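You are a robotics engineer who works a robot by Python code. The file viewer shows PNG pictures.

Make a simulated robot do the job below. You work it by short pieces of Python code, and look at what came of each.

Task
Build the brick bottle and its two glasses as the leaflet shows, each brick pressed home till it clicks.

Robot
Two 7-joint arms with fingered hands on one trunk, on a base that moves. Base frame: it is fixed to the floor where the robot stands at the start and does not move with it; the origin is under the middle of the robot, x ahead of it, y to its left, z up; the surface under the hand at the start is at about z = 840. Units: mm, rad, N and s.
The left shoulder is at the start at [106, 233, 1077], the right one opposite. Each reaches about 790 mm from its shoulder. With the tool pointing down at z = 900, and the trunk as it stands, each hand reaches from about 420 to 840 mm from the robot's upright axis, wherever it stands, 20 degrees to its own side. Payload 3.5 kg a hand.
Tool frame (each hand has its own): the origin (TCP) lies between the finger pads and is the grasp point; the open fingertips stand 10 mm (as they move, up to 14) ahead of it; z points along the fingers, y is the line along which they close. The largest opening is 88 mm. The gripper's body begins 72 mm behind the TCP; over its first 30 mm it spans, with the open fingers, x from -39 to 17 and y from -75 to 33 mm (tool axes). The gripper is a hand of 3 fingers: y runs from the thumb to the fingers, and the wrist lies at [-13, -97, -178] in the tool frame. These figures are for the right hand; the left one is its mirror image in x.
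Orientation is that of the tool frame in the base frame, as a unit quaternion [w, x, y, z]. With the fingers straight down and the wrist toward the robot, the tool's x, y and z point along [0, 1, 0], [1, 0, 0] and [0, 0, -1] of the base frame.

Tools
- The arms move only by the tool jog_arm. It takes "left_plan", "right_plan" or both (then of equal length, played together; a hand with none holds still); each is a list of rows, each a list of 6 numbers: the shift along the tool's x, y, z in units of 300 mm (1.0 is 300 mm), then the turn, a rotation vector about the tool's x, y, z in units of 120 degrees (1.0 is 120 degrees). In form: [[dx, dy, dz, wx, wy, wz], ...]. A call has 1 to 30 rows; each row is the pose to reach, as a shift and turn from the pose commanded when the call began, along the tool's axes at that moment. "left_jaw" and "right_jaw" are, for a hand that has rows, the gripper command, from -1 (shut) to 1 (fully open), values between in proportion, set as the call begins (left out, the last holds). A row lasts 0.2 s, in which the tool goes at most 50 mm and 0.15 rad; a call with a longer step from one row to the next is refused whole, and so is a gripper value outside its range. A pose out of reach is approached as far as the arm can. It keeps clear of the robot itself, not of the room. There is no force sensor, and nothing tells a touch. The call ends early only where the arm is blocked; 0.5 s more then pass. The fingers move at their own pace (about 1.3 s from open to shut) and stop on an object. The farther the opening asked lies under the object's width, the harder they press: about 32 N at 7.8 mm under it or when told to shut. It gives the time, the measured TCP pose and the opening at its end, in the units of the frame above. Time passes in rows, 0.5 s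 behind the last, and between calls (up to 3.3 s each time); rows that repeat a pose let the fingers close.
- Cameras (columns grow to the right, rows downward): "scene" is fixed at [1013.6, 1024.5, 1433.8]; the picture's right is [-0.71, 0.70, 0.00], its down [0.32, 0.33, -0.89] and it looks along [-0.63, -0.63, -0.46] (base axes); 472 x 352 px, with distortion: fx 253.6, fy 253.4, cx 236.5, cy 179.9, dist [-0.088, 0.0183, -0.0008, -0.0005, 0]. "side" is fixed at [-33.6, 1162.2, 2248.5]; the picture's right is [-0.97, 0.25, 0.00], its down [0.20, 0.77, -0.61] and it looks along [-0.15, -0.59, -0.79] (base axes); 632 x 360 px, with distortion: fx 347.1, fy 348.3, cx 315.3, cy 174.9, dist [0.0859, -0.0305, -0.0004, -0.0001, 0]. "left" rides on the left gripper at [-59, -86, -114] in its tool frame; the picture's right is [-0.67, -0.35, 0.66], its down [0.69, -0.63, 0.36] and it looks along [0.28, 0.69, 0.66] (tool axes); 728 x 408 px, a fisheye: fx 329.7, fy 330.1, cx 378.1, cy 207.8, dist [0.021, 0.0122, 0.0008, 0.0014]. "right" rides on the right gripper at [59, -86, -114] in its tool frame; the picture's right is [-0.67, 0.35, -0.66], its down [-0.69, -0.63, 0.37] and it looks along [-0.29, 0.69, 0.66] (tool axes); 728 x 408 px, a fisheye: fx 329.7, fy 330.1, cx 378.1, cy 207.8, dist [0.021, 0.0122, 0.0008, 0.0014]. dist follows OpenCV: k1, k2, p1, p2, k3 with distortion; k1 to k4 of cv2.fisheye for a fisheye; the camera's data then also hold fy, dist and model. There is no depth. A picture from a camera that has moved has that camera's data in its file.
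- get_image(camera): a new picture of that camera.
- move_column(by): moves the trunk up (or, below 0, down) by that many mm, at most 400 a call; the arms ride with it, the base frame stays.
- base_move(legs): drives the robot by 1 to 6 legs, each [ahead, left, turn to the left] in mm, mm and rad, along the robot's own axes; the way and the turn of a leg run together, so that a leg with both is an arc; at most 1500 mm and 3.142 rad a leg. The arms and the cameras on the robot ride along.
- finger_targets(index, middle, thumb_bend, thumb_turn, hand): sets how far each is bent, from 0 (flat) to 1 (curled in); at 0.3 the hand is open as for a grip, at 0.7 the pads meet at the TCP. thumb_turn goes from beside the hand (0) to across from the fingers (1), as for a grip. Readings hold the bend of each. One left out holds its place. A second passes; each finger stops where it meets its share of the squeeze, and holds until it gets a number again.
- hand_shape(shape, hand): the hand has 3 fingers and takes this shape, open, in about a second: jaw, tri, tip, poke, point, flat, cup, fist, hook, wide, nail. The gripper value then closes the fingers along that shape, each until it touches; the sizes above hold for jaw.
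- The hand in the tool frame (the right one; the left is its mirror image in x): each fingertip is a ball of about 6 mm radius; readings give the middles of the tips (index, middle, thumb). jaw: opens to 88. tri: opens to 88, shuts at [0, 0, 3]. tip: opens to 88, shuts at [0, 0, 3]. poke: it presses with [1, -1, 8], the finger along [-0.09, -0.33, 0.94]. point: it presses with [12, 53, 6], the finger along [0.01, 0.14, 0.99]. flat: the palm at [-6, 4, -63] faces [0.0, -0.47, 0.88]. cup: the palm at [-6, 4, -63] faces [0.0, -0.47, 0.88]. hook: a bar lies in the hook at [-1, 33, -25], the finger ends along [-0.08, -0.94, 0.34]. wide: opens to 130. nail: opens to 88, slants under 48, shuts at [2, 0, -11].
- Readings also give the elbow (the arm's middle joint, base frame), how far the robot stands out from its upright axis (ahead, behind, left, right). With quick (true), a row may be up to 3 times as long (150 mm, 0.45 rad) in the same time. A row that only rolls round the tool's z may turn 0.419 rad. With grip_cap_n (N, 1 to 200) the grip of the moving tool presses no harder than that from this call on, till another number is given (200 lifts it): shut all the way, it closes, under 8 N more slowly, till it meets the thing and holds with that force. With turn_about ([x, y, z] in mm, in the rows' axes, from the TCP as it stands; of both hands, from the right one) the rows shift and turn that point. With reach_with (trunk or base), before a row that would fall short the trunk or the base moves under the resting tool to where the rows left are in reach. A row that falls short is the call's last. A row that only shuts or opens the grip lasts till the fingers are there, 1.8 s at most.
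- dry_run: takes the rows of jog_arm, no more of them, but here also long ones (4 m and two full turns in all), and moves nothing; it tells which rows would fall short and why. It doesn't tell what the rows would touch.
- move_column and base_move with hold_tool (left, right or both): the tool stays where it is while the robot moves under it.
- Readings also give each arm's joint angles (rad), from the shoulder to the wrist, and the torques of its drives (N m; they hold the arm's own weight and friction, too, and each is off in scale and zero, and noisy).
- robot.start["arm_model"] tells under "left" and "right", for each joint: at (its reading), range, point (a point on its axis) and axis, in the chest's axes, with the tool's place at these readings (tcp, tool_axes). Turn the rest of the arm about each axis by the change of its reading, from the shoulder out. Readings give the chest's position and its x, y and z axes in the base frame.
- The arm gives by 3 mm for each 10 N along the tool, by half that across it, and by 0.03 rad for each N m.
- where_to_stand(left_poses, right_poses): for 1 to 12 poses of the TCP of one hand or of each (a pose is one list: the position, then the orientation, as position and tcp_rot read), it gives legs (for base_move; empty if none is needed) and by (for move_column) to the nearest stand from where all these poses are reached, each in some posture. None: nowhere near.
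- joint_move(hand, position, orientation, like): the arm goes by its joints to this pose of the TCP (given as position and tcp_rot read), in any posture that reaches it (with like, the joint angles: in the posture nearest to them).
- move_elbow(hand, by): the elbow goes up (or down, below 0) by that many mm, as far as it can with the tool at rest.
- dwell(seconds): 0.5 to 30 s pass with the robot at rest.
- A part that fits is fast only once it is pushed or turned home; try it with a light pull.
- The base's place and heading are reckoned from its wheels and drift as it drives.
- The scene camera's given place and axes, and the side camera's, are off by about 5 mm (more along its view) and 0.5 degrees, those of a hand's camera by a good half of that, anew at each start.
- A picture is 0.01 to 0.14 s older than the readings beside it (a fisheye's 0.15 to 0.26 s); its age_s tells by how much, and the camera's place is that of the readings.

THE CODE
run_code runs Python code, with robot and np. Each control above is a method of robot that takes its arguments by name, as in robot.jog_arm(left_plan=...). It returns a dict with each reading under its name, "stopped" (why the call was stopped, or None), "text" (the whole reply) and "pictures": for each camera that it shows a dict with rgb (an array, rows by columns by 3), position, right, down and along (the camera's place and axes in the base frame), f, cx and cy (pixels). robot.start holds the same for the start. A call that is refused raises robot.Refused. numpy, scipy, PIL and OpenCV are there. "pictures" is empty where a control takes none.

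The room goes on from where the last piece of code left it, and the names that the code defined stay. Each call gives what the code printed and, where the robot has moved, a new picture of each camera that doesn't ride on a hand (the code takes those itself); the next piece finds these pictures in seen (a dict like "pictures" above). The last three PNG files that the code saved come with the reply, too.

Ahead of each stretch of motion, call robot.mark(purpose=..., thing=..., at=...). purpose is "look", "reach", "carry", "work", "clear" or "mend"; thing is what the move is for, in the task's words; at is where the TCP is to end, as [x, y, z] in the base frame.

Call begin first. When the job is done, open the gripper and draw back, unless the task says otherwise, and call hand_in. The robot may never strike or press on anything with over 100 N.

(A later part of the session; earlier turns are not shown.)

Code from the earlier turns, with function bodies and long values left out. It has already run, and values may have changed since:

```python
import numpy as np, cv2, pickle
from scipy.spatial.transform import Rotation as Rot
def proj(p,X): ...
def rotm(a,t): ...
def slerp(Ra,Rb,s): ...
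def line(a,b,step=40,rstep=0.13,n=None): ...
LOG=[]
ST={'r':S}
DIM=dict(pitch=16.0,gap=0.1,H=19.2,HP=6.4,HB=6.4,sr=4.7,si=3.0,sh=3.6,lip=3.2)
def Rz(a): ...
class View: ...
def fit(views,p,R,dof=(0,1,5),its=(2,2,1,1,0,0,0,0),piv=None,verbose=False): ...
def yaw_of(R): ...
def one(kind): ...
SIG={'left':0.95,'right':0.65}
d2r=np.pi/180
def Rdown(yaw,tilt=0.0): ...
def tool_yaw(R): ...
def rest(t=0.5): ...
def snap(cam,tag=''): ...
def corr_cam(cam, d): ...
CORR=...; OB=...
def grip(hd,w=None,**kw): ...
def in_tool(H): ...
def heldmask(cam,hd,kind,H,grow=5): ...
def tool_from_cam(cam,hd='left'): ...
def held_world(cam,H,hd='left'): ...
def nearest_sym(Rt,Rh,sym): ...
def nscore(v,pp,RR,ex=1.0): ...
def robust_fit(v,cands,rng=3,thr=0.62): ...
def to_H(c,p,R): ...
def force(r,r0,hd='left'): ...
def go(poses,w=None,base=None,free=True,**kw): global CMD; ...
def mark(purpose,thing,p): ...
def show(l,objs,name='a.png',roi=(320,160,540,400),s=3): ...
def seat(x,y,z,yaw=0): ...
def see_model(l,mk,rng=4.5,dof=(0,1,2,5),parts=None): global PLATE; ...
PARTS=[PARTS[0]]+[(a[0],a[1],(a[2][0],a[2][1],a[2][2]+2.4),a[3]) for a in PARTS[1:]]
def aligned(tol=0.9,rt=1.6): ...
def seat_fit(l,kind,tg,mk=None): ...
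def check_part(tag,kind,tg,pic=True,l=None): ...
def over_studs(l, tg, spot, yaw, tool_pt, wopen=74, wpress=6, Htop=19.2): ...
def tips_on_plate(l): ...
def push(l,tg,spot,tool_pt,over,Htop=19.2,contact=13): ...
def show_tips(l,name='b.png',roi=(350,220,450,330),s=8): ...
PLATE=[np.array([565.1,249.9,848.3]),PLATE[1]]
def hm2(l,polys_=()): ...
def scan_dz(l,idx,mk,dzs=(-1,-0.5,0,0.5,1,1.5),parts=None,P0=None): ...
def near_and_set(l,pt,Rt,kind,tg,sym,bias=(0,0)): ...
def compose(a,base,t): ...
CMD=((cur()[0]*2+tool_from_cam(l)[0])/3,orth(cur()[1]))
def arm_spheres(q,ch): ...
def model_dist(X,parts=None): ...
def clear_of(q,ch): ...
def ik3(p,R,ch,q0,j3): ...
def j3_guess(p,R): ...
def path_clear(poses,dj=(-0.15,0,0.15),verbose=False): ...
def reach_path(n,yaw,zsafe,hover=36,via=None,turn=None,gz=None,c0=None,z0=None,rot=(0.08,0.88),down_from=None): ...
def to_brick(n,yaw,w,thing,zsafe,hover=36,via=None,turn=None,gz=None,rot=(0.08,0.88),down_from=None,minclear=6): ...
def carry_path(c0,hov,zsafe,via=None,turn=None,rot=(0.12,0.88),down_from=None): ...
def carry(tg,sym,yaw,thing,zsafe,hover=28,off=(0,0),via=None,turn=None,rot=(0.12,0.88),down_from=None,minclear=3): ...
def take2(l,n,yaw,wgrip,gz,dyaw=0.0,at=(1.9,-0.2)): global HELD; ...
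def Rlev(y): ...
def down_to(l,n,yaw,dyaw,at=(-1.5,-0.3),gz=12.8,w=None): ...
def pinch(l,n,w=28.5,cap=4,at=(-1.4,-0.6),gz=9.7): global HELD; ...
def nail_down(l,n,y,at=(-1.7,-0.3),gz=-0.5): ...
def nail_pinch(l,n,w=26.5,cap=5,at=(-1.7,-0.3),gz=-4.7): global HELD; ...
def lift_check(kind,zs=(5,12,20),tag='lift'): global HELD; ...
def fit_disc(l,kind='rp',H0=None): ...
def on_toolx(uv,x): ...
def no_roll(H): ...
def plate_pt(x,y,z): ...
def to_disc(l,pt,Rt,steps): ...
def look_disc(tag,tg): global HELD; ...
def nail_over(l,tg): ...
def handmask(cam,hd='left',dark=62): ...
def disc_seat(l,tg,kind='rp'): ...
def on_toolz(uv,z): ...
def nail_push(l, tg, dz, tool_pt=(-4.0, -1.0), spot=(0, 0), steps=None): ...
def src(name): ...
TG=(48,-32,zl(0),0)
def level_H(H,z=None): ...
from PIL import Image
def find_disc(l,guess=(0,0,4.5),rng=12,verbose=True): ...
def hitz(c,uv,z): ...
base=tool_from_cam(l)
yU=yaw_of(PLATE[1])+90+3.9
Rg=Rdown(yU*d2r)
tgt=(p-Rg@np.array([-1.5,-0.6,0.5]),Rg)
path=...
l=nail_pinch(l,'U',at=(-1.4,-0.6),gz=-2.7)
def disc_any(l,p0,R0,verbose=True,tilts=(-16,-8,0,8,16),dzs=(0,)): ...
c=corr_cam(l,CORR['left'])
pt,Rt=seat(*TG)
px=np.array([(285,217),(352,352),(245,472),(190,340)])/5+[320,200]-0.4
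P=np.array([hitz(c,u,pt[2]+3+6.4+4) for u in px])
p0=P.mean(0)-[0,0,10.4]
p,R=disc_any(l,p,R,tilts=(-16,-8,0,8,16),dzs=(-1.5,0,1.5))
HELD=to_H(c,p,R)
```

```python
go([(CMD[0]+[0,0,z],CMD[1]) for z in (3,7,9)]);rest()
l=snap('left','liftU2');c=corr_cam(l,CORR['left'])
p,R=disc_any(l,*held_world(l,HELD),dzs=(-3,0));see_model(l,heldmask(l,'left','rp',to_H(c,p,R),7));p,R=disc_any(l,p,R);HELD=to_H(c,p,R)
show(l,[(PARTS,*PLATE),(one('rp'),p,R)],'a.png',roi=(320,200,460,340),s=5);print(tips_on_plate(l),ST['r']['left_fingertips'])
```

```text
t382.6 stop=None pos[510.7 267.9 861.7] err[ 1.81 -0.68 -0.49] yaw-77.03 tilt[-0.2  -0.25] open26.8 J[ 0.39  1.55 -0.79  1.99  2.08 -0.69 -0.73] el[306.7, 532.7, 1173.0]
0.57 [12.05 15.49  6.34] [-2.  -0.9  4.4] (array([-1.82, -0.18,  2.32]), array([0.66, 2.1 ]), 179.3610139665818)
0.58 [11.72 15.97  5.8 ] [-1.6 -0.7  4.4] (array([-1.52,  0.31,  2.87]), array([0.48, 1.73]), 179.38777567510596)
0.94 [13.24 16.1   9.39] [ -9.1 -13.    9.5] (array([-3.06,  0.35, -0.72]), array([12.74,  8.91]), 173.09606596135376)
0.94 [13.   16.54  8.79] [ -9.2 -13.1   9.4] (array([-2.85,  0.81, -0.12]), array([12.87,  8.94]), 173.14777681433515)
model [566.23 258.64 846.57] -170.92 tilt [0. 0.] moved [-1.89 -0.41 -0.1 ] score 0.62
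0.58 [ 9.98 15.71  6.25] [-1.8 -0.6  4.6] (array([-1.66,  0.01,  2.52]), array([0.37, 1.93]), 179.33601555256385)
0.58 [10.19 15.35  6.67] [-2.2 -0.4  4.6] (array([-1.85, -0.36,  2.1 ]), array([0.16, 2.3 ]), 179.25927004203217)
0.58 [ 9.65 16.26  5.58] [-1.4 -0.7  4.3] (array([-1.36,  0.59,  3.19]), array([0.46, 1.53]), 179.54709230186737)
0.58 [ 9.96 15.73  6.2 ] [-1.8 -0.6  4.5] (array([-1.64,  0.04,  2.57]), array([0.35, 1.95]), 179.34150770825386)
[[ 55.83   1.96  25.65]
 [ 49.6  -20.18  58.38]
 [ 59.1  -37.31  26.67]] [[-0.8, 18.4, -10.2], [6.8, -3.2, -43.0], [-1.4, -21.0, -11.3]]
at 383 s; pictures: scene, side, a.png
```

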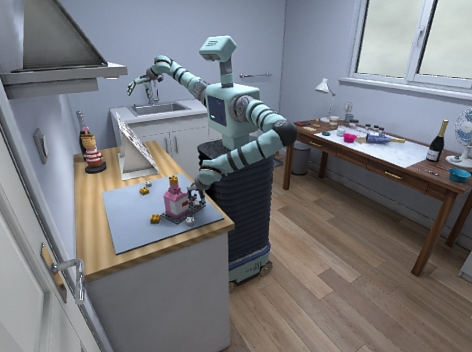

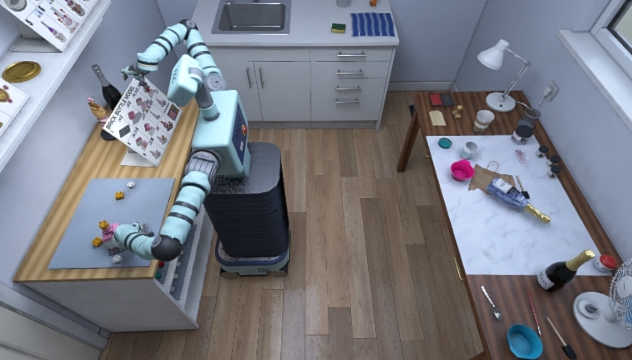

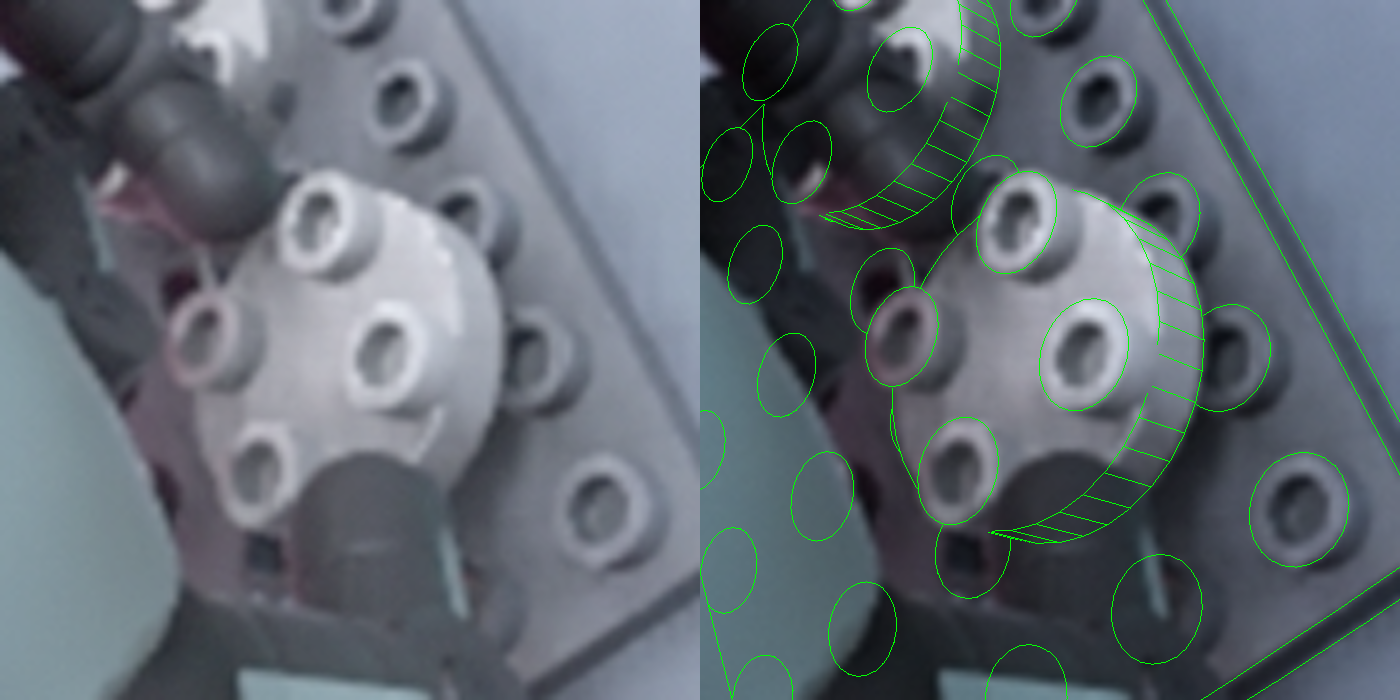

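```python
pt,Rt=seat(*TG);Rt=nearest_sym(Rt,held_world(l,HELD)[1],4)
HELD=level_H(HELD)
path,base=to_disc(l,pt,Rt,[(7.5,11.5,7),(4,6,7),(1.2,1.8,6.8),(0,0,6.3)])
print(path_clear(path),[ (np.round(a[0],1),round(tool_yaw(a[1]),1)) for a in path])
mark('carry','white round plate',path[-1][0]-[0,0,3])
go(path,base=base,free=False);rest()
def look_disc2(tag):
    global HELD
    l=snap('left',tag);c=corr_cam(l,CORR['left']);p,R=held_world(l,HELD)
    p,R=disc_any(l,p,R,verbose=False,tilts=(-8,0,8));see_model(l,heldmask(l,'left','rp',to_H(c,p,R),7));p,R=disc_any(l,p,R,tilts=(-8,0,8),dzs=(-1.5,0,1.5));HELD=to_H(c,p,R)
    show(l,[(PARTS,*PLATE),(one('rp'),p,R)],'a.png',roi=(320,200,460,340),s=5)
    pt,Rt=seat(*TG);return l,pt,nearest_sym(Rt,R,4)
l,pt,Rt=look_disc2('nearU')
```

```text
(5.4, 'body', 3, 0) [(array([509.8, 270.4, 862.7]), -81.6), (array([512.4, 276.4, 862.7]), -81.6), (array([514.5, 281. , 862.5]), -81.6), (array([515.4, 282.9, 862. ]), -81.6)]
t384.3 stop=None pos[517.4 283.5 862.3] err[1.97 0.58 0.27] yaw-81.51 tilt[0.1  0.24] open26.8 J[ 0.37  1.55 -0.75  1.92  2.22 -0.8  -0.89] el[304.8, 531.8, 1173.1]
model [567.95 259.75 847.19] -170.99 tilt [0. 0.] moved [1.71 1.11 0.62] score 0.78
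1.06 [ 4.5  -0.67  9.13] [-7.2 -5.8  7.4] (array([-6.38, -0.9 , -0.18]), array([6.44, 6.61]), 171.87396905923768)
1.07 [4.13 1.04 8.19] [ 0.6 -6.7  6. ] (array([-6.  ,  0.81,  0.76]), array([ 6.82, -1.08]), 173.62049882062627)
1.08 [3.   2.7  6.18] [ 1.5 -6.   6. ] (array([-4.86,  2.46,  2.77]), array([ 6.09, -1.98]), 173.66143687256414)
1.09 [3.65 3.17 9.92] [11.3 -6.4  3.6] (array([-5.5 ,  2.94, -0.97]), array([  6.07, -11.52]), 176.62619816064975)
at 385 s; pictures: scene, side, a.png
```

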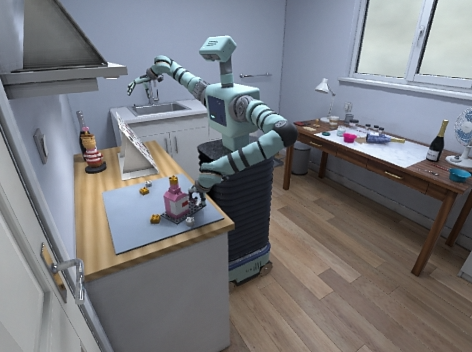

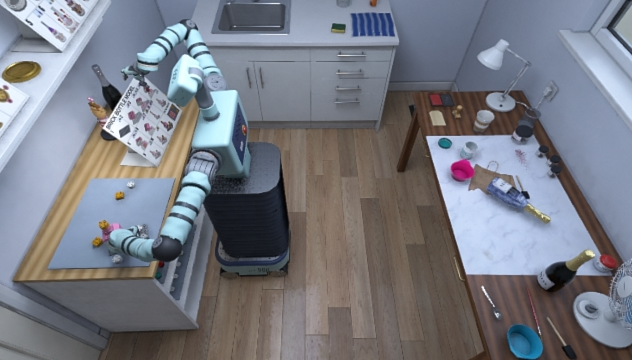

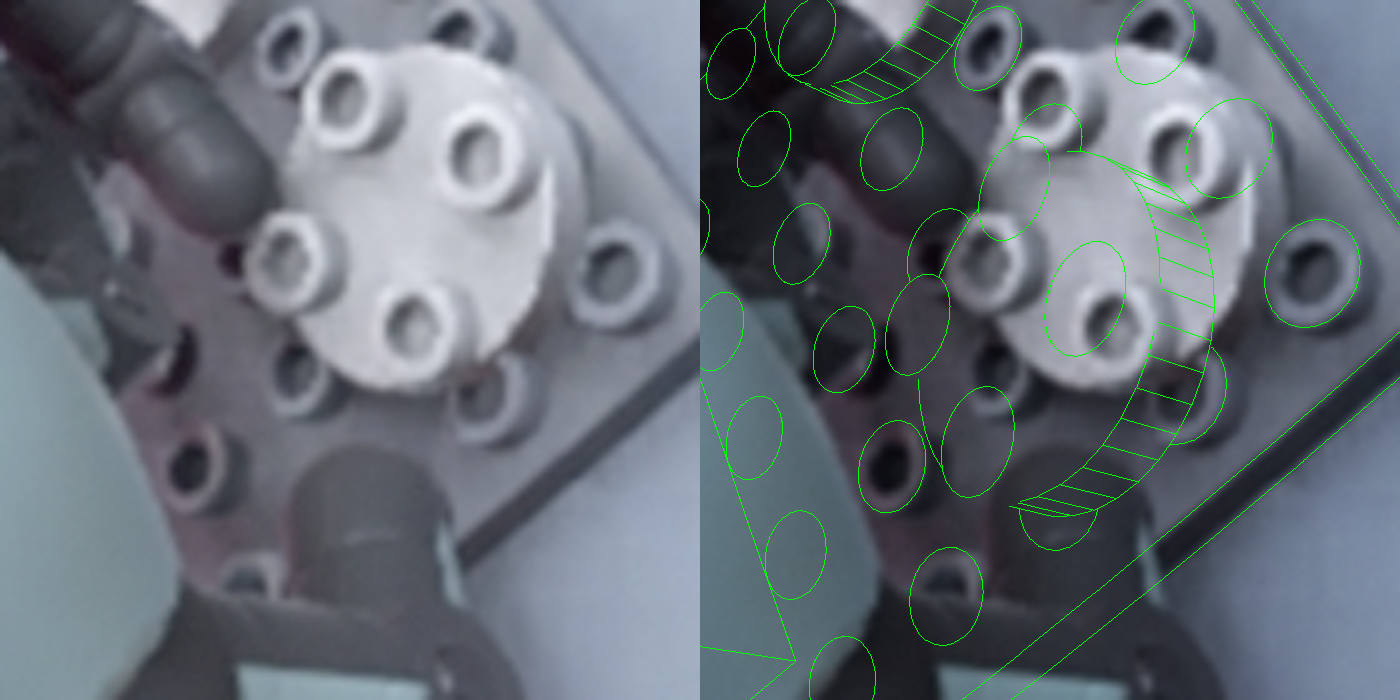

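```python
def disc_from_px(l,zp,roi=(320,200),s=5,z0=3):
    c=corr_cam(l,CORR['left']);pt,Rt=seat(*TG)
    px=np.array(zp)/s+list(roi)-0.4
    P=np.array([hitz(c,u,pt[2]+z0+6.4+4) for u in px]);m=P.mean(0);p0=m-[0,0,10.4]
    a=np.angle(sum(np.exp(4j*(np.arctan2(*(q-m)[[1,0]])-np.pi/4)) for q in P))/4
    R0=nearest_sym(Rz(a),Rt,4)
    p,R=disc_any(l,p0,R0,verbose=False)
    see_model(l,heldmask(l,'left','rp',to_H(c,p,R),7))
    p,R=disc_any(l,p,R,dzs=(-1.5,0,1.5))
    show(l,[(PARTS,*PLATE),(one('rp'),p,R)],'a.png',roi=(330,190,470,330),s=5);print(tips_on_plate(l));return p,R
p,R=disc_from_px(l,[(345,100),(480,155),(415,328),(288,260)])
print(DIM)
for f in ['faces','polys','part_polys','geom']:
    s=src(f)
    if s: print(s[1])
```

```text
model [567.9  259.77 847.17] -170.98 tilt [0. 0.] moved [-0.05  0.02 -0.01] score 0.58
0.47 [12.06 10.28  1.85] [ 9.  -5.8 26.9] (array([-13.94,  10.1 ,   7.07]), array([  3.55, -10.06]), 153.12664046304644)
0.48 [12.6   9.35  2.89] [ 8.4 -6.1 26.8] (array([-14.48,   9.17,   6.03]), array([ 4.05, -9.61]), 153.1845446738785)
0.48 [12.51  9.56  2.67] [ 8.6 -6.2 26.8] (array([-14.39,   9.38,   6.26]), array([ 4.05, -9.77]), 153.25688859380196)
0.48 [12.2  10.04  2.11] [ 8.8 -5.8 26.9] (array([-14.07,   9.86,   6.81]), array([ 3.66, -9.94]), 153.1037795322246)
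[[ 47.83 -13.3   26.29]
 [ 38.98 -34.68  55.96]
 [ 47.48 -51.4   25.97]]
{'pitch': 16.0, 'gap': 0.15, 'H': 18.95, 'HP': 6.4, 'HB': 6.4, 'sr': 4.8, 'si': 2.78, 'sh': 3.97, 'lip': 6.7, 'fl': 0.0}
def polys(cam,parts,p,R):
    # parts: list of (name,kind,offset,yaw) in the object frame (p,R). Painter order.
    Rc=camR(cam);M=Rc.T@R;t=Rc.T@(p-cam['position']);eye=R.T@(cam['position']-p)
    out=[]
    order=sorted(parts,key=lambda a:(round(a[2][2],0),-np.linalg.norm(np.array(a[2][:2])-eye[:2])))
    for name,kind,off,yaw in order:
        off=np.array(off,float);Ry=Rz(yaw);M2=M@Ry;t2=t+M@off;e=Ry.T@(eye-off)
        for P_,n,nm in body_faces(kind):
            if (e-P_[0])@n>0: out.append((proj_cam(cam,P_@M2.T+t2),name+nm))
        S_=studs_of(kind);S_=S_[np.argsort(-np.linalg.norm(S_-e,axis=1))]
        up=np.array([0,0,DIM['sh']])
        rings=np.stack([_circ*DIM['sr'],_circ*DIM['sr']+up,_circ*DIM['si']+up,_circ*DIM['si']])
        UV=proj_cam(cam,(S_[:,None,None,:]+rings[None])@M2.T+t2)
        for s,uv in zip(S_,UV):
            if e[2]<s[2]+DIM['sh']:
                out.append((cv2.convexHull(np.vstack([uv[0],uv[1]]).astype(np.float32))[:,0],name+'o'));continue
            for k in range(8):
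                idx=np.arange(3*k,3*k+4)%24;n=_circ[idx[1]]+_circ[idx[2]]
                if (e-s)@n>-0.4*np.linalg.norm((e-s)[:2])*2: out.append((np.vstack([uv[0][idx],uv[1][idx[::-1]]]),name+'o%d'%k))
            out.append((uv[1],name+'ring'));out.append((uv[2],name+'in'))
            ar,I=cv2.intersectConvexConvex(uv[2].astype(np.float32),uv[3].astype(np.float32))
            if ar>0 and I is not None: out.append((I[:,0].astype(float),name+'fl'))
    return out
at 385 s; pictures: a.png
```

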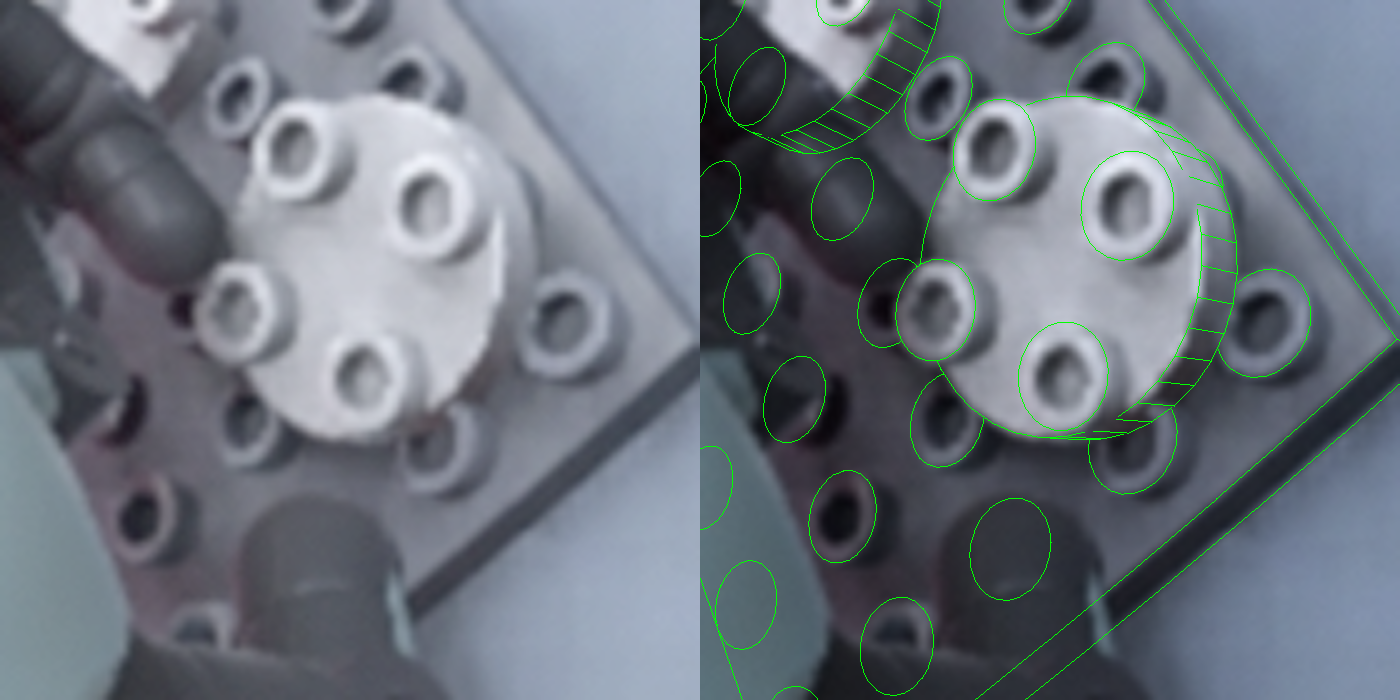

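```python
tags=[(i,p_['tag']) for i,(cn,p_) in enumerate(LOG)][-40:];print(tags)
def tipview(pic,roi,s=8,g=0.5):
    c=corr_cam(pic,CORR['left']);pT,RT=tool_from_cam(pic);T=np.array(pic['read']['left_fingertips'])
    im=(255*(pic['rgb'][roi[1]:roi[3],roi[0]:roi[2]]/255.)**g).astype(np.uint8);im=cv2.resize(im,None,fx=s,fy=s,interpolation=cv2.INTER_CUBIC)
    for t in T[[0,2]]:
        X=pT+RT@t;e=X-c['position'];e/=np.linalg.norm(e);a=np.cross(e,[0,0,1.]);a/=np.linalg.norm(a);b=np.cross(e,a)
        th=np.linspace(0,2*np.pi,40);uv=proj(c,X+6*(np.outer(np.cos(th),a)+np.outer(np.sin(th),b)))
        for u in ((uv-roi[:2]+0.5)*s): cv2.circle(im,(int(u[0]),int(u[1])),1,(0,255,0),-1)
    return im
byt={p_['tag']:p_ for cn,p_ in LOG}
ims=[tipview(byt[t],(325,195,425,345),s=6) for t in ('downU','gripU','liftU2')]
Image.fromarray(np.hstack(ims)).save('a.png')
```

```text
[(108, 'near'), (109, 'set'), (110, 'pressed'), (111, ''), (112, 'overT'), (113, 'gripT'), (114, 'liftT'), (115, ''), (116, ''), (117, 'overT2'), (118, 'downT'), (119, 'gripT'), (120, ''), (121, ''), (122, 'overT3'), (123, 'downT'), (124, 'gripT'), (125, 'lift'), (126, 'nail44'), (127, 'downT'), (128, 'gripT'), (129, 'lift'), (130, 'lift2'), (131, 'hov'), (132, 'near'), (133, 'set'), (134, 'set2'), (135, 'overdisc'), (136, 'push'), (137, 'pressed'), (138, 'overU'), (139, 'downU'), (140, 'gripU'), (141, 'lift'), (142, 'hovU'), (143, 'hov'), (144, 'downU2'), (145, 'gripU'), (146, 'liftU2'), (147, 'nearU')]
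at 385 s; pictures: a.png
```

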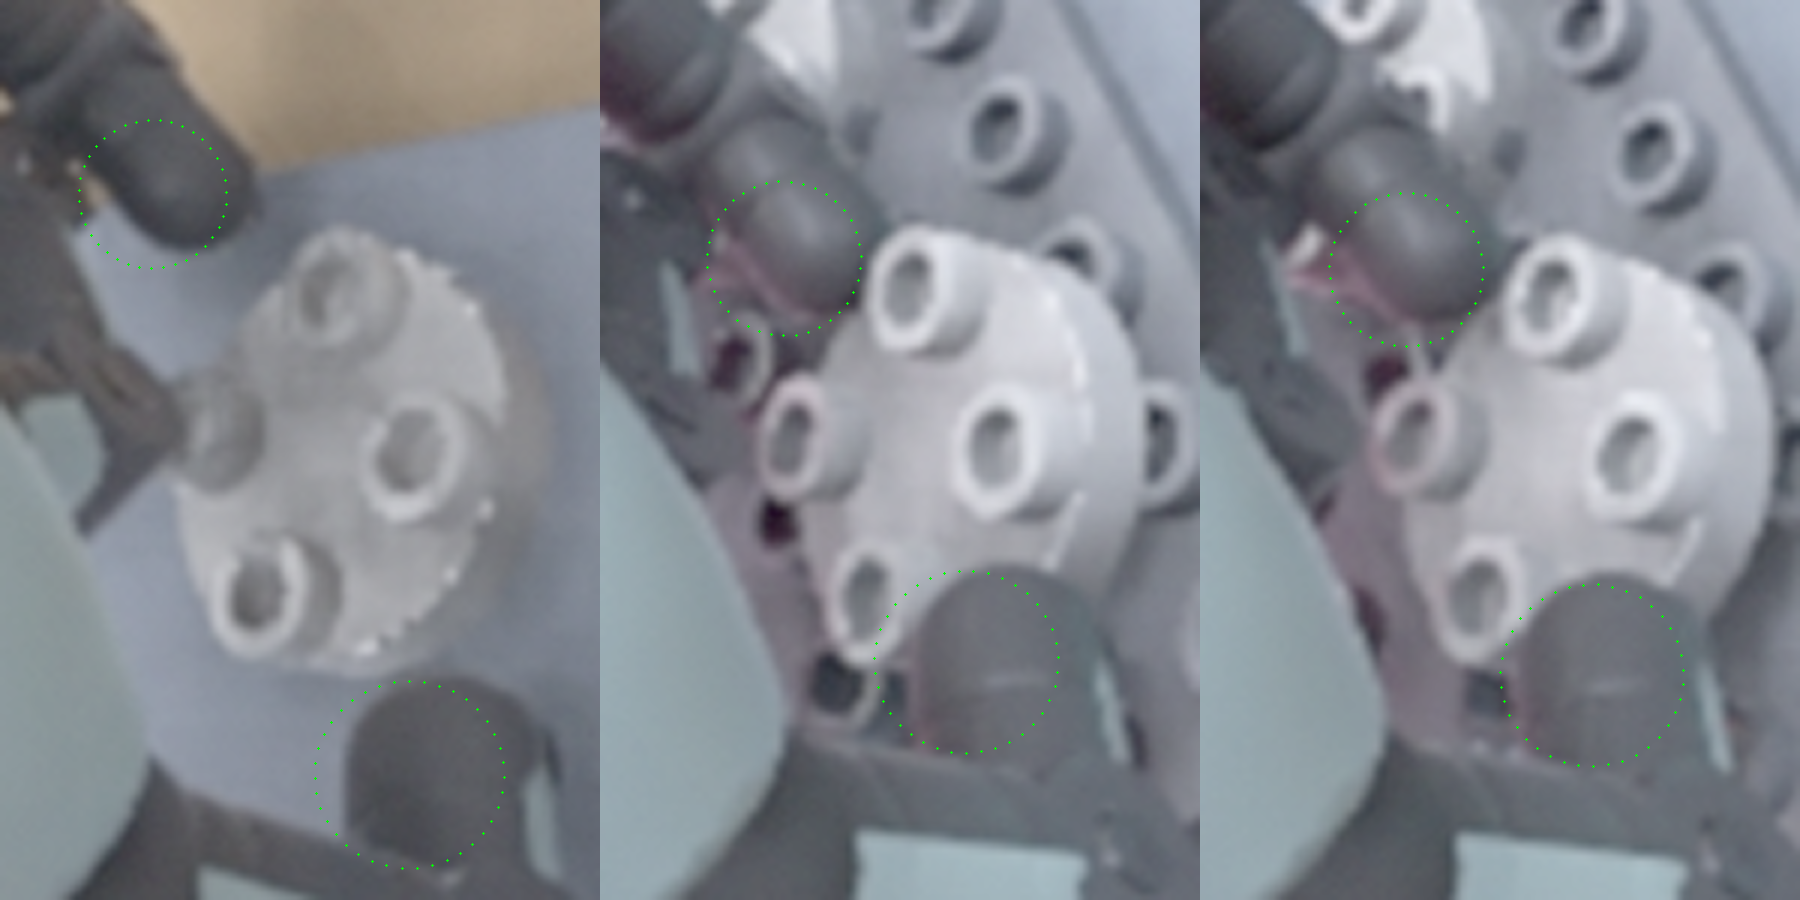

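```python
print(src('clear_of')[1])
pt,Rt=seat(*TG);pU,RU=p.copy(),R.copy()
for y in (-45,-54,-60,-65,-70,-81,-90,-95,-100,-108):
    Rg=Rdown(y*d2r);a=(np.array([*pU[:2],pt[2]+4])-Rg@np.array([-2,-0.6,-3.7]),Rg);b=(pt+[0,0,4]-Rg@np.array([-2,-0.6,-1]),Rg)
    print(y,path_clear([a]),path_clear([b]))
```

```text
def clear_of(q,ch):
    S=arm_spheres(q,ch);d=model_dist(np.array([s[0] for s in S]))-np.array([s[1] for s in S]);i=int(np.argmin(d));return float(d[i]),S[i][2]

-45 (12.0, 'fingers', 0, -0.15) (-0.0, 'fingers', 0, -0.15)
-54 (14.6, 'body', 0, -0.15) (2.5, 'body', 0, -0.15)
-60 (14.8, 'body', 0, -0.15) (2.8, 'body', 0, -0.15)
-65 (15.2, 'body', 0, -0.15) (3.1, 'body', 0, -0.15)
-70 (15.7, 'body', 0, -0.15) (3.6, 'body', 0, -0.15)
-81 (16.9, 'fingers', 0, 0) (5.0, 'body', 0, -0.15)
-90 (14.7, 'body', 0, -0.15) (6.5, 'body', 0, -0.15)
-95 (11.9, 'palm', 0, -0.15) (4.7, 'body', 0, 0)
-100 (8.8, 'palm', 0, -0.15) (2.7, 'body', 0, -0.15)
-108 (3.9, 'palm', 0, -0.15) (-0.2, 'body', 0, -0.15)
at 385 s; pictures: none, as the robot has not moved
```

```python
base=tool_from_cam(l);yU=yaw_of(PLATE[1])+90+26.8;Rg=Rdown(yU*d2r)
ctr=pU+RU@np.array([0,0,4.5]);tgt=(np.array([*ctr[:2],pt[2]+3.0])-Rg@np.array([-1.9,-0.5,0]),Rg)
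mark('mend','white round plate',tgt[0]-[0,0,2.3])
top=(np.array([*tgt[0][:2],base[0][2]+0.5]),Rg)
path=line(base,top,step=20,rstep=0.125)+[(tgt[0]+[0,0,3],Rg),tgt]
print(len(path),base[0],tgt[0],path_clear(path))
go(path,w=41,base=base,free=False);ST['r0']=rest()
l=snap('left','downU3');c=corr_cam(l,CORR['left'])
p,R=disc_any(l,pU,RU,verbose=False);see_model(l,heldmask(l,'left','rp',to_H(c,p,R),7));p,R=disc_any(l,p,R,dzs=(-1.5,0,1.5));print(tips_on_plate(l))
show(l,[(PARTS,*PLATE),(one('rp'),p,R)],'a.png',roi=(320,200,460,340),s=5);print(PLATE[1].T@(tool_from_cam(l)[0]-seat(*TG)[0]))
```

```text
6 [517.42 283.86 862.81] [507.15 273.33 856.82] (7.4, 'body', 0, -0.15)
t386.2 stop=None pos[506.9 273.9 855. ] err[-0.25  0.57 -1.82] yaw-54.36 tilt[ 0.07 -0.22] open40.6 J[ 0.39  1.66 -0.9   2.14  1.38 -0.41  0.11] el[302.3, 537.7, 1195.5]
model [569.34 259.82 846.87] -170.9 tilt [0. 0.] moved [ 1.45  0.05 -0.3 ] score 0.46
0.64 [12.61  9.24  2.68] [ 8.2 -6.5 26.7] (array([-2.09, -0.38,  0.4 ]), array([ 7.97, -6.31]), -179.82733719961323)
0.65 [12.03  9.53  2.04] [ 8.3 -6.2 26.8] (array([-1.7 ,  0.14,  1.05]), array([ 7.71, -6.43]), -179.89657978444765)
0.65 [11.78  9.6   1.78] [ 8.  -5.9 26.9] (array([-1.51,  0.31,  1.3 ]), array([ 7.4 , -6.28]), 179.9452333606639)
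0.65 [12.14  9.48  2.12] [ 8.2 -6.4 26.7] (array([-1.77,  0.05,  0.96]), array([ 7.89, -6.28]), -179.84139463220126)
[[ 46.78  -0.21  20.59]
 [ 53.5  -29.45  50.02]
 [ 70.62 -47.54  20.47]]
[10.57  8.65  3.08]
at 387 s; pictures: scene, side, a.png
```

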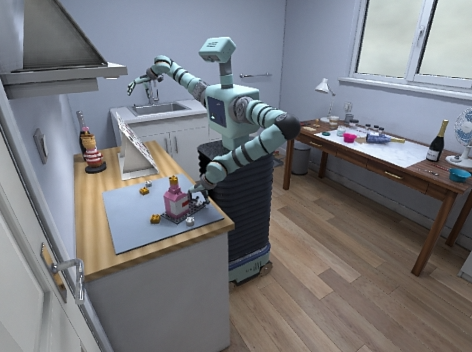

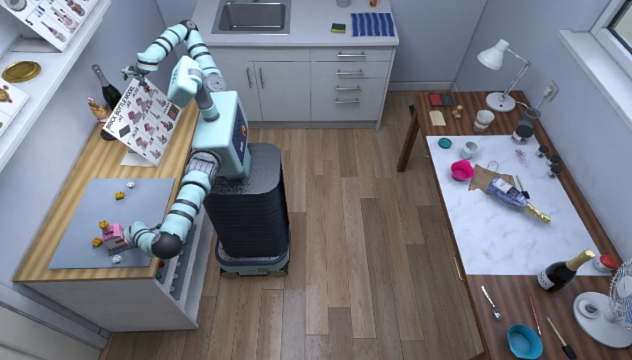

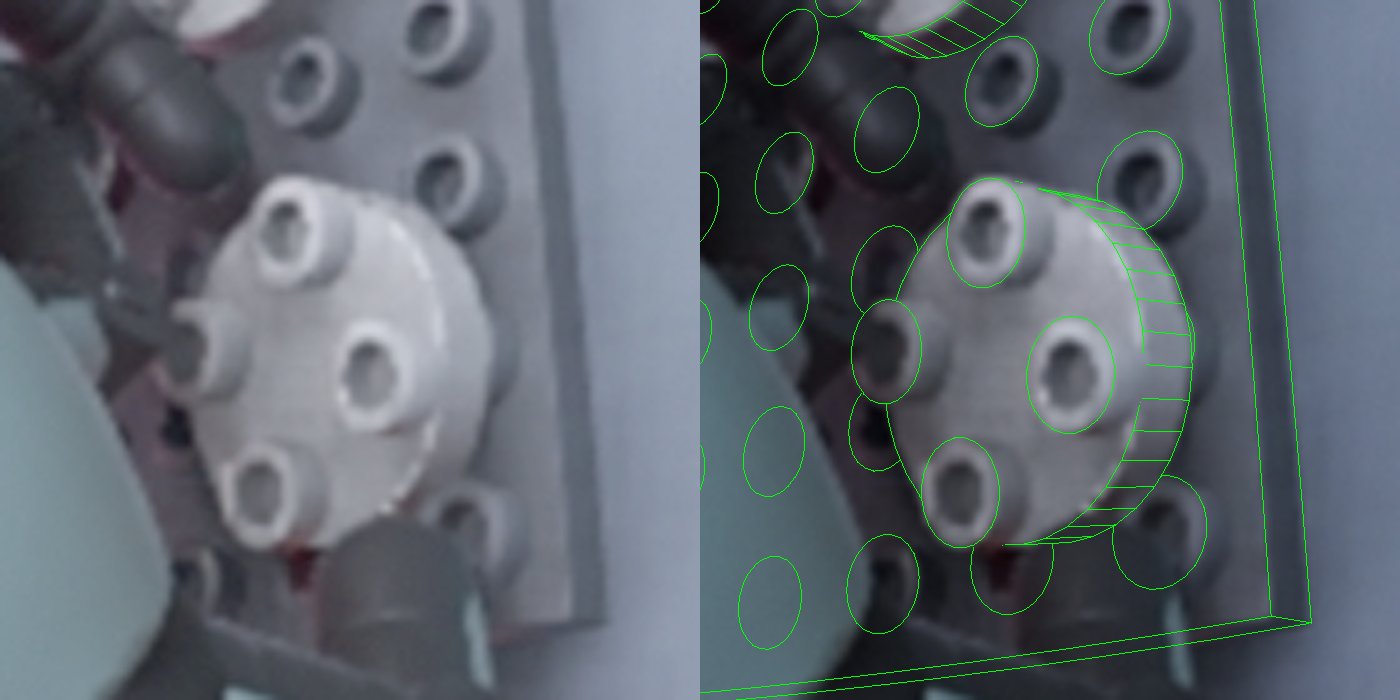

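```python
pU,RU=p.copy(),R.copy()
r=go([(CMD[0]+[0,0,-2.6],CMD[1])],free=False);print('F',force(r,ST['r0']),r['left_fingertips'])
grip('left',w=23,grip_cap_n=5);r=ST['r'];print(r['left_fingertips'])
r=rest(0.5);print('F',force(r,ST['r0']),r['left_fingertips'],r['left_opening'] if 'left_opening' in r else '')
l=snap('left','gripU3');c=corr_cam(l,CORR['left'])
p,R=disc_any(l,pU,RU,verbose=False);see_model(l,heldmask(l,'left','rp',to_H(c,p,R),7));p,R=disc_any(l,p,R,dzs=(-1.5,0,1.5));print(tips_on_plate(l));HELD=to_H(c,p,R)
show(l,[(PARTS,*PLATE),(one('rp'),p,R)],'a.png',roi=(320,200,460,340),s=5);print(PLATE[1].T@(tool_from_cam(l)[0]-seat(*TG)[0]))
```

```text
t387.3 stop=None pos[505.8 274.4 853.4] err[-0.69 -0.42 -0.19] yaw-54.47 tilt[-0.14  0.07] open40.6 J[ 0.39  1.65 -0.91  2.14  1.38 -0.41  0.1 ] el[298.8, 534.5, 1194.3]
F [ 0.5  -0.41 -0.22] [[0.2, 26.0, -10.8], [7.2, -3.1, -40.3], [0.2, -27.0, -11.2]]
t 388.4 open 28.8 tips [[-0.8, 18.6, -10.7], [7.6, -3.0, -41.5], [-0.5, -22.2, -11.8]] bend [0.69, 0.94, 0.47, 1.0] pos [505.9, 274.6, 853.0] None
[[-0.8, 18.6, -10.7], [7.6, -3.0, -41.5], [-0.5, -22.2, -11.8]]
F [1.2  0.31 0.25] [[-1.0, 19.3, -10.7], [6.9, -3.2, -45.1], [-1.1, -21.0, -12.2]] 27.2
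model [565.53 260.91 845.73] -171.89 tilt [0. 0.] moved [-3.81  1.09 -1.14] score 0.52
0.96 [ 8.36 16.29  2.11] [ 12.9 -13.4  17.1] (array([-1.52,  5.03, -1.02]), array([16.39, -7.67]), -168.27490714138023)
0.96 [10.82 14.23  6.02] [ 11.7 -10.4  17.1] (array([-2.75,  2.07, -4.93]), array([13.37, -7.55]), -168.67924883908165)
0.97 [11.05 14.86  2.55] [  4.7 -16.4  20.5] (array([-3.24,  2.52, -1.46]), array([16.66,  0.38]), -172.9299181029154)
0.98 [10.24 14.85  4.74] [ 12.  -12.4  17.3] (array([-2.52,  2.89, -3.65]), array([15.29, -7.25]), -168.68369998558376)
[[ 49.31  -3.3   18.44]
 [ 52.66 -26.93  52.83]
 [ 68.   -39.    19.93]]
[ 9.34 11.13  1.08]
at 389 s; pictures: scene, side, a.png
```

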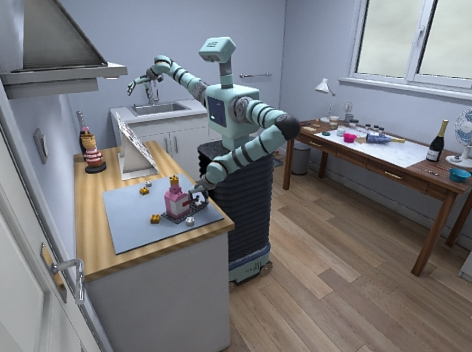

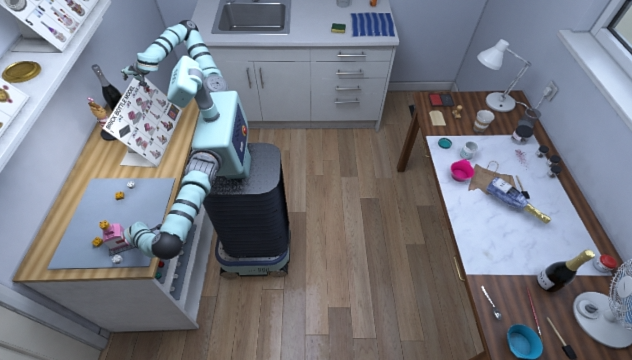

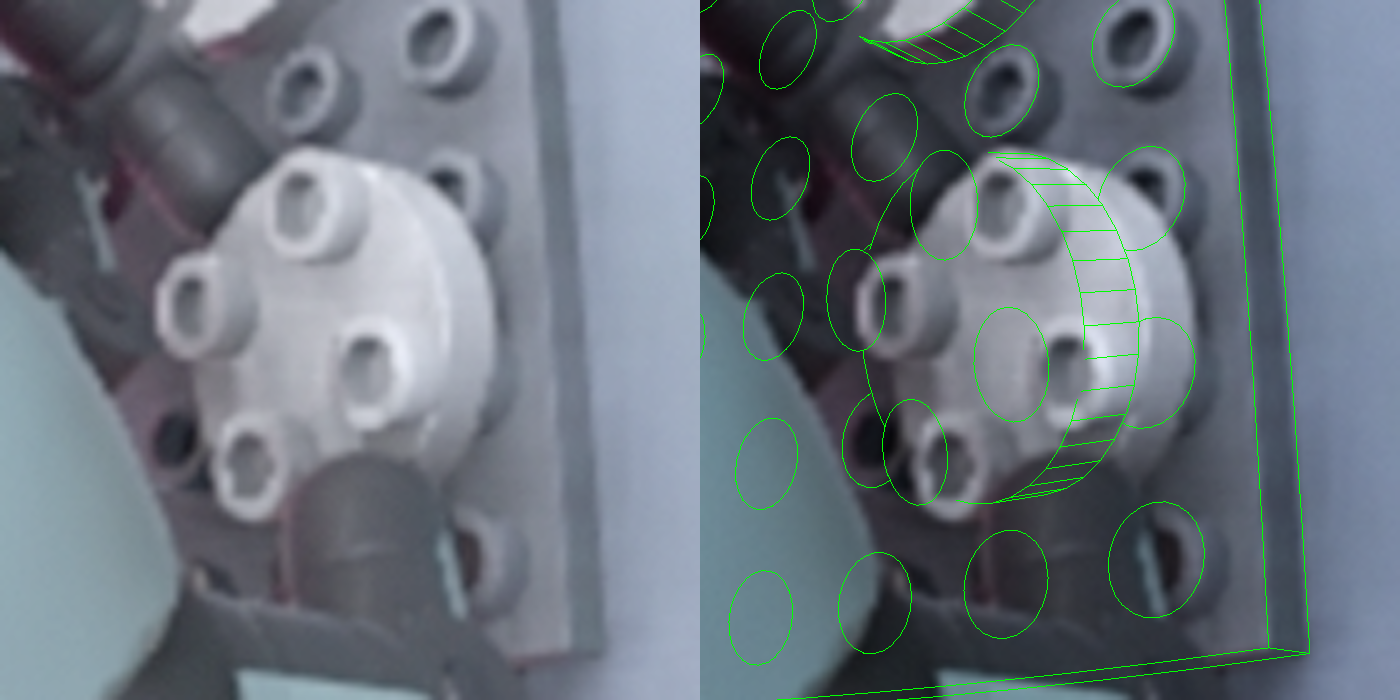

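```python
def disc_pnp(l,zp,roi=(320,200),s=5):
    from scipy.optimize import least_squares
    c=corr_cam(l,CORR['left']);pt,Rt=seat(*TG);px=np.array(zp)/s+list(roi)-0.4
    P=np.array([hitz(c,u,pt[2]+3+10.4) for u in px]);m=P.mean(0)
    a=np.angle(sum(np.exp(4j*(np.arctan2(*(q-m)[[1,0]])-np.pi/4)) for q in P))/4;R0=nearest_sym(Rz(a),Rt,4)
    S_=np.array([[8*np.sign((R0.T@(q-m))[0]),8*np.sign((R0.T@(q-m))[1]),10.4] for q in P])
    f=lambda x:(proj(c,x[:3]+S_@(Rot.from_rotvec(x[3:]).as_matrix()@R0).T)-px).ravel()
    r=least_squares(f,np.r_[m-[0,0,10.4],0,0,0]);p,R=r.x[:3],Rot.from_rotvec(r.x[3:]).as_matrix()@R0
    v=View(c,one('rp'),handmask(l),SIG['left']);p,R,inf=fit([v],p,R,range(6),(1,0,0,0,0,0))
    print('pnp',(PLATE[1].T@(p-pt)).round(2),np.degrees(Rot.from_matrix(Rt.T@nearest_sym(R,Rt,4)).as_rotvec()).round(1),in_tool(to_H(c,p,R)),round(float(nscore(v,p,R,0)),2));return p,R
p,R=disc_pnp(l,[(303,208),(370,372),(250,465),(192,305)])
see_model(l,heldmask(l,'left','rp',to_H(c,p,R),7));p,R=disc_pnp(l,[(303,208),(370,372),(250,465),(192,305)]);HELD=to_H(c,p,R)
show(l,[(PARTS,*PLATE),(one('rp'),p,R)],'a.png',roi=(320,200,460,340),s=5);print(tips_on_plate(l))
```

```text
pnp [13.16 13.66  2.35] [10.2 -7.4 18. ] (array([-4.56,  0.49, -1.26]), array([10.03, -7.25]), -169.89791624661805) 0.68
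model [565.5  260.93 845.76] -171.9 tilt [0. 0.] moved [-0.03  0.02  0.03] score 0.5
pnp [13.13 13.7   2.32] [10.2 -7.4 18. ] (array([-4.56,  0.49, -1.26]), array([10.03, -7.25]), -169.8979164101438) 0.68
[[ 49.28  -3.26  18.41]
 [ 52.64 -26.9   52.8 ]
 [ 67.99 -38.96  19.9 ]]
at 389 s; pictures: a.png
```

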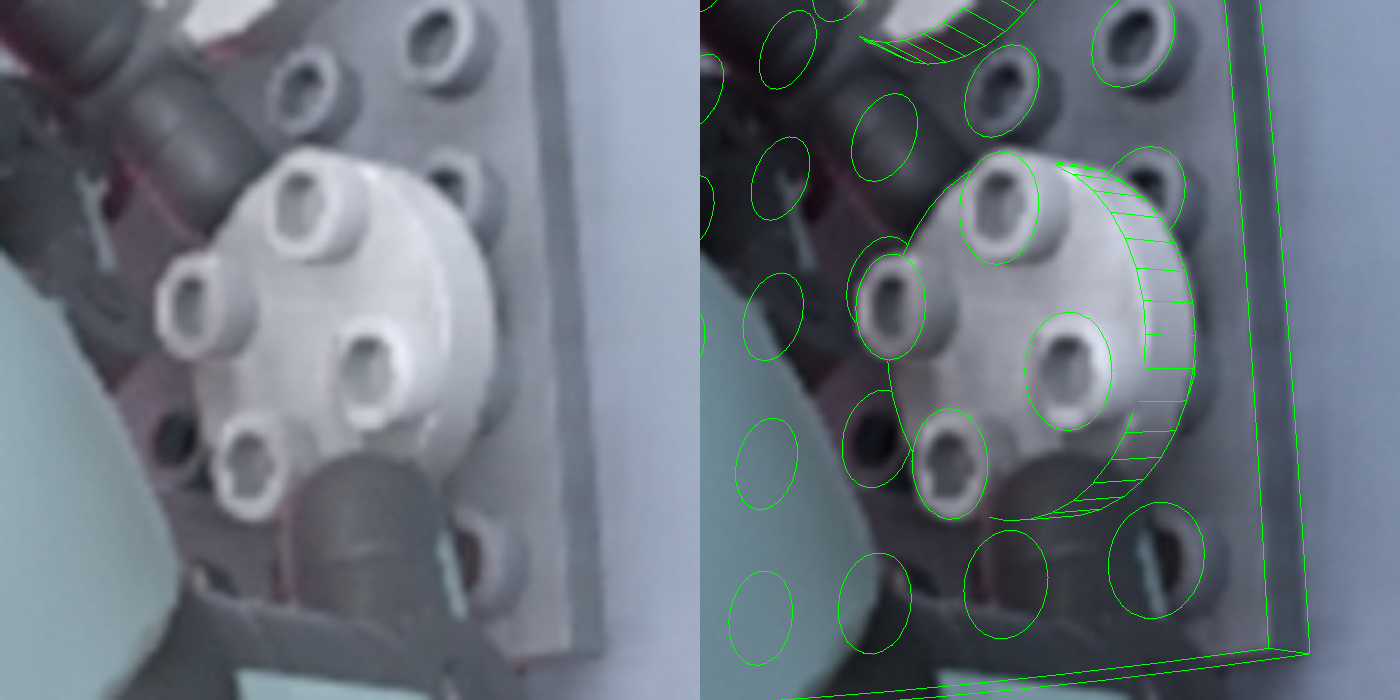

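```python
def disc_track(l,p,R):
    c=corr_cam(l,CORR['left']);v=View(c,one('rp'),handmask(l),SIG['left']);pt,Rt=seat(*TG)
    p,R,inf=robust_fit(v,[(p,R)],3)
    print('disc',(PLATE[1].T@(p-pt)).round(2),np.degrees(Rot.from_matrix(Rt.T@nearest_sym(R,Rt,4)).as_rotvec()).round(1),in_tool(to_H(c,p,R)),inf['score']);return p,R
l2=snap('left','gripU3b');p2,R2=disc_track(l2,p,R)
show(l2,[(PARTS,*PLATE),(one('rp'),p2,R2)],'a.png',roi=(320,200,460,340),s=5)
Image.fromarray(l2['rgb']).resize((1456,816),Image.LANCZOS).save('c.png')
for i in (127,128,129,130,131,132,133,134):
    pic=LOG[i][1];print(i,pic['tag'],pic['read']['left_fingertips'],[v for k,v in pic['read'].items() if 'left' in k and 'open' in k])
```

```text
disc [13.03 13.74  2.27] [10.3 -6.9 18.2] (array([-4.49,  0.57, -1.21]), array([ 9.61, -7.46]), -170.13643053131537) 0.65
127 downT [[0.3, 27.8, -11.3], [8.3, -2.8, -39.8], [-0.2, -28.4, -10.9]] [43.1]
128 gripT [[-2.0, 19.1, -12.4], [8.6, -3.1, -42.8], [-1.5, -22.8, -12.8]] [30.1]
129 lift [[-0.6, 18.2, -10.4], [8.6, -3.0, -43.1], [-0.6, -20.7, -10.9]] [27.0]
130 lift2 [[-0.5, 18.8, -10.5], [8.6, -3.0, -43.1], [-1.1, -22.1, -10.9]] [26.6]
131 hov [[-1.7, 20.2, -9.7], [7.9, -2.8, -40.3], [-2.1, -19.2, -11.2]] [26.0]
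132 near [[-1.7, 20.2, -9.7], [7.9, -2.8, -40.3], [-2.0, -20.0, -10.3]] [27.0]
133 set [[-1.7, 20.2, -9.7], [7.9, -2.8, -40.3], [-1.3, -19.4, -12.3]] [26.6]
134 set2 [[-1.7, 20.2, -9.7], [7.9, -2.8, -40.3], [-1.6, -20.0, -11.0]] [26.6]
at 389 s; pictures: a.png, c.png
```

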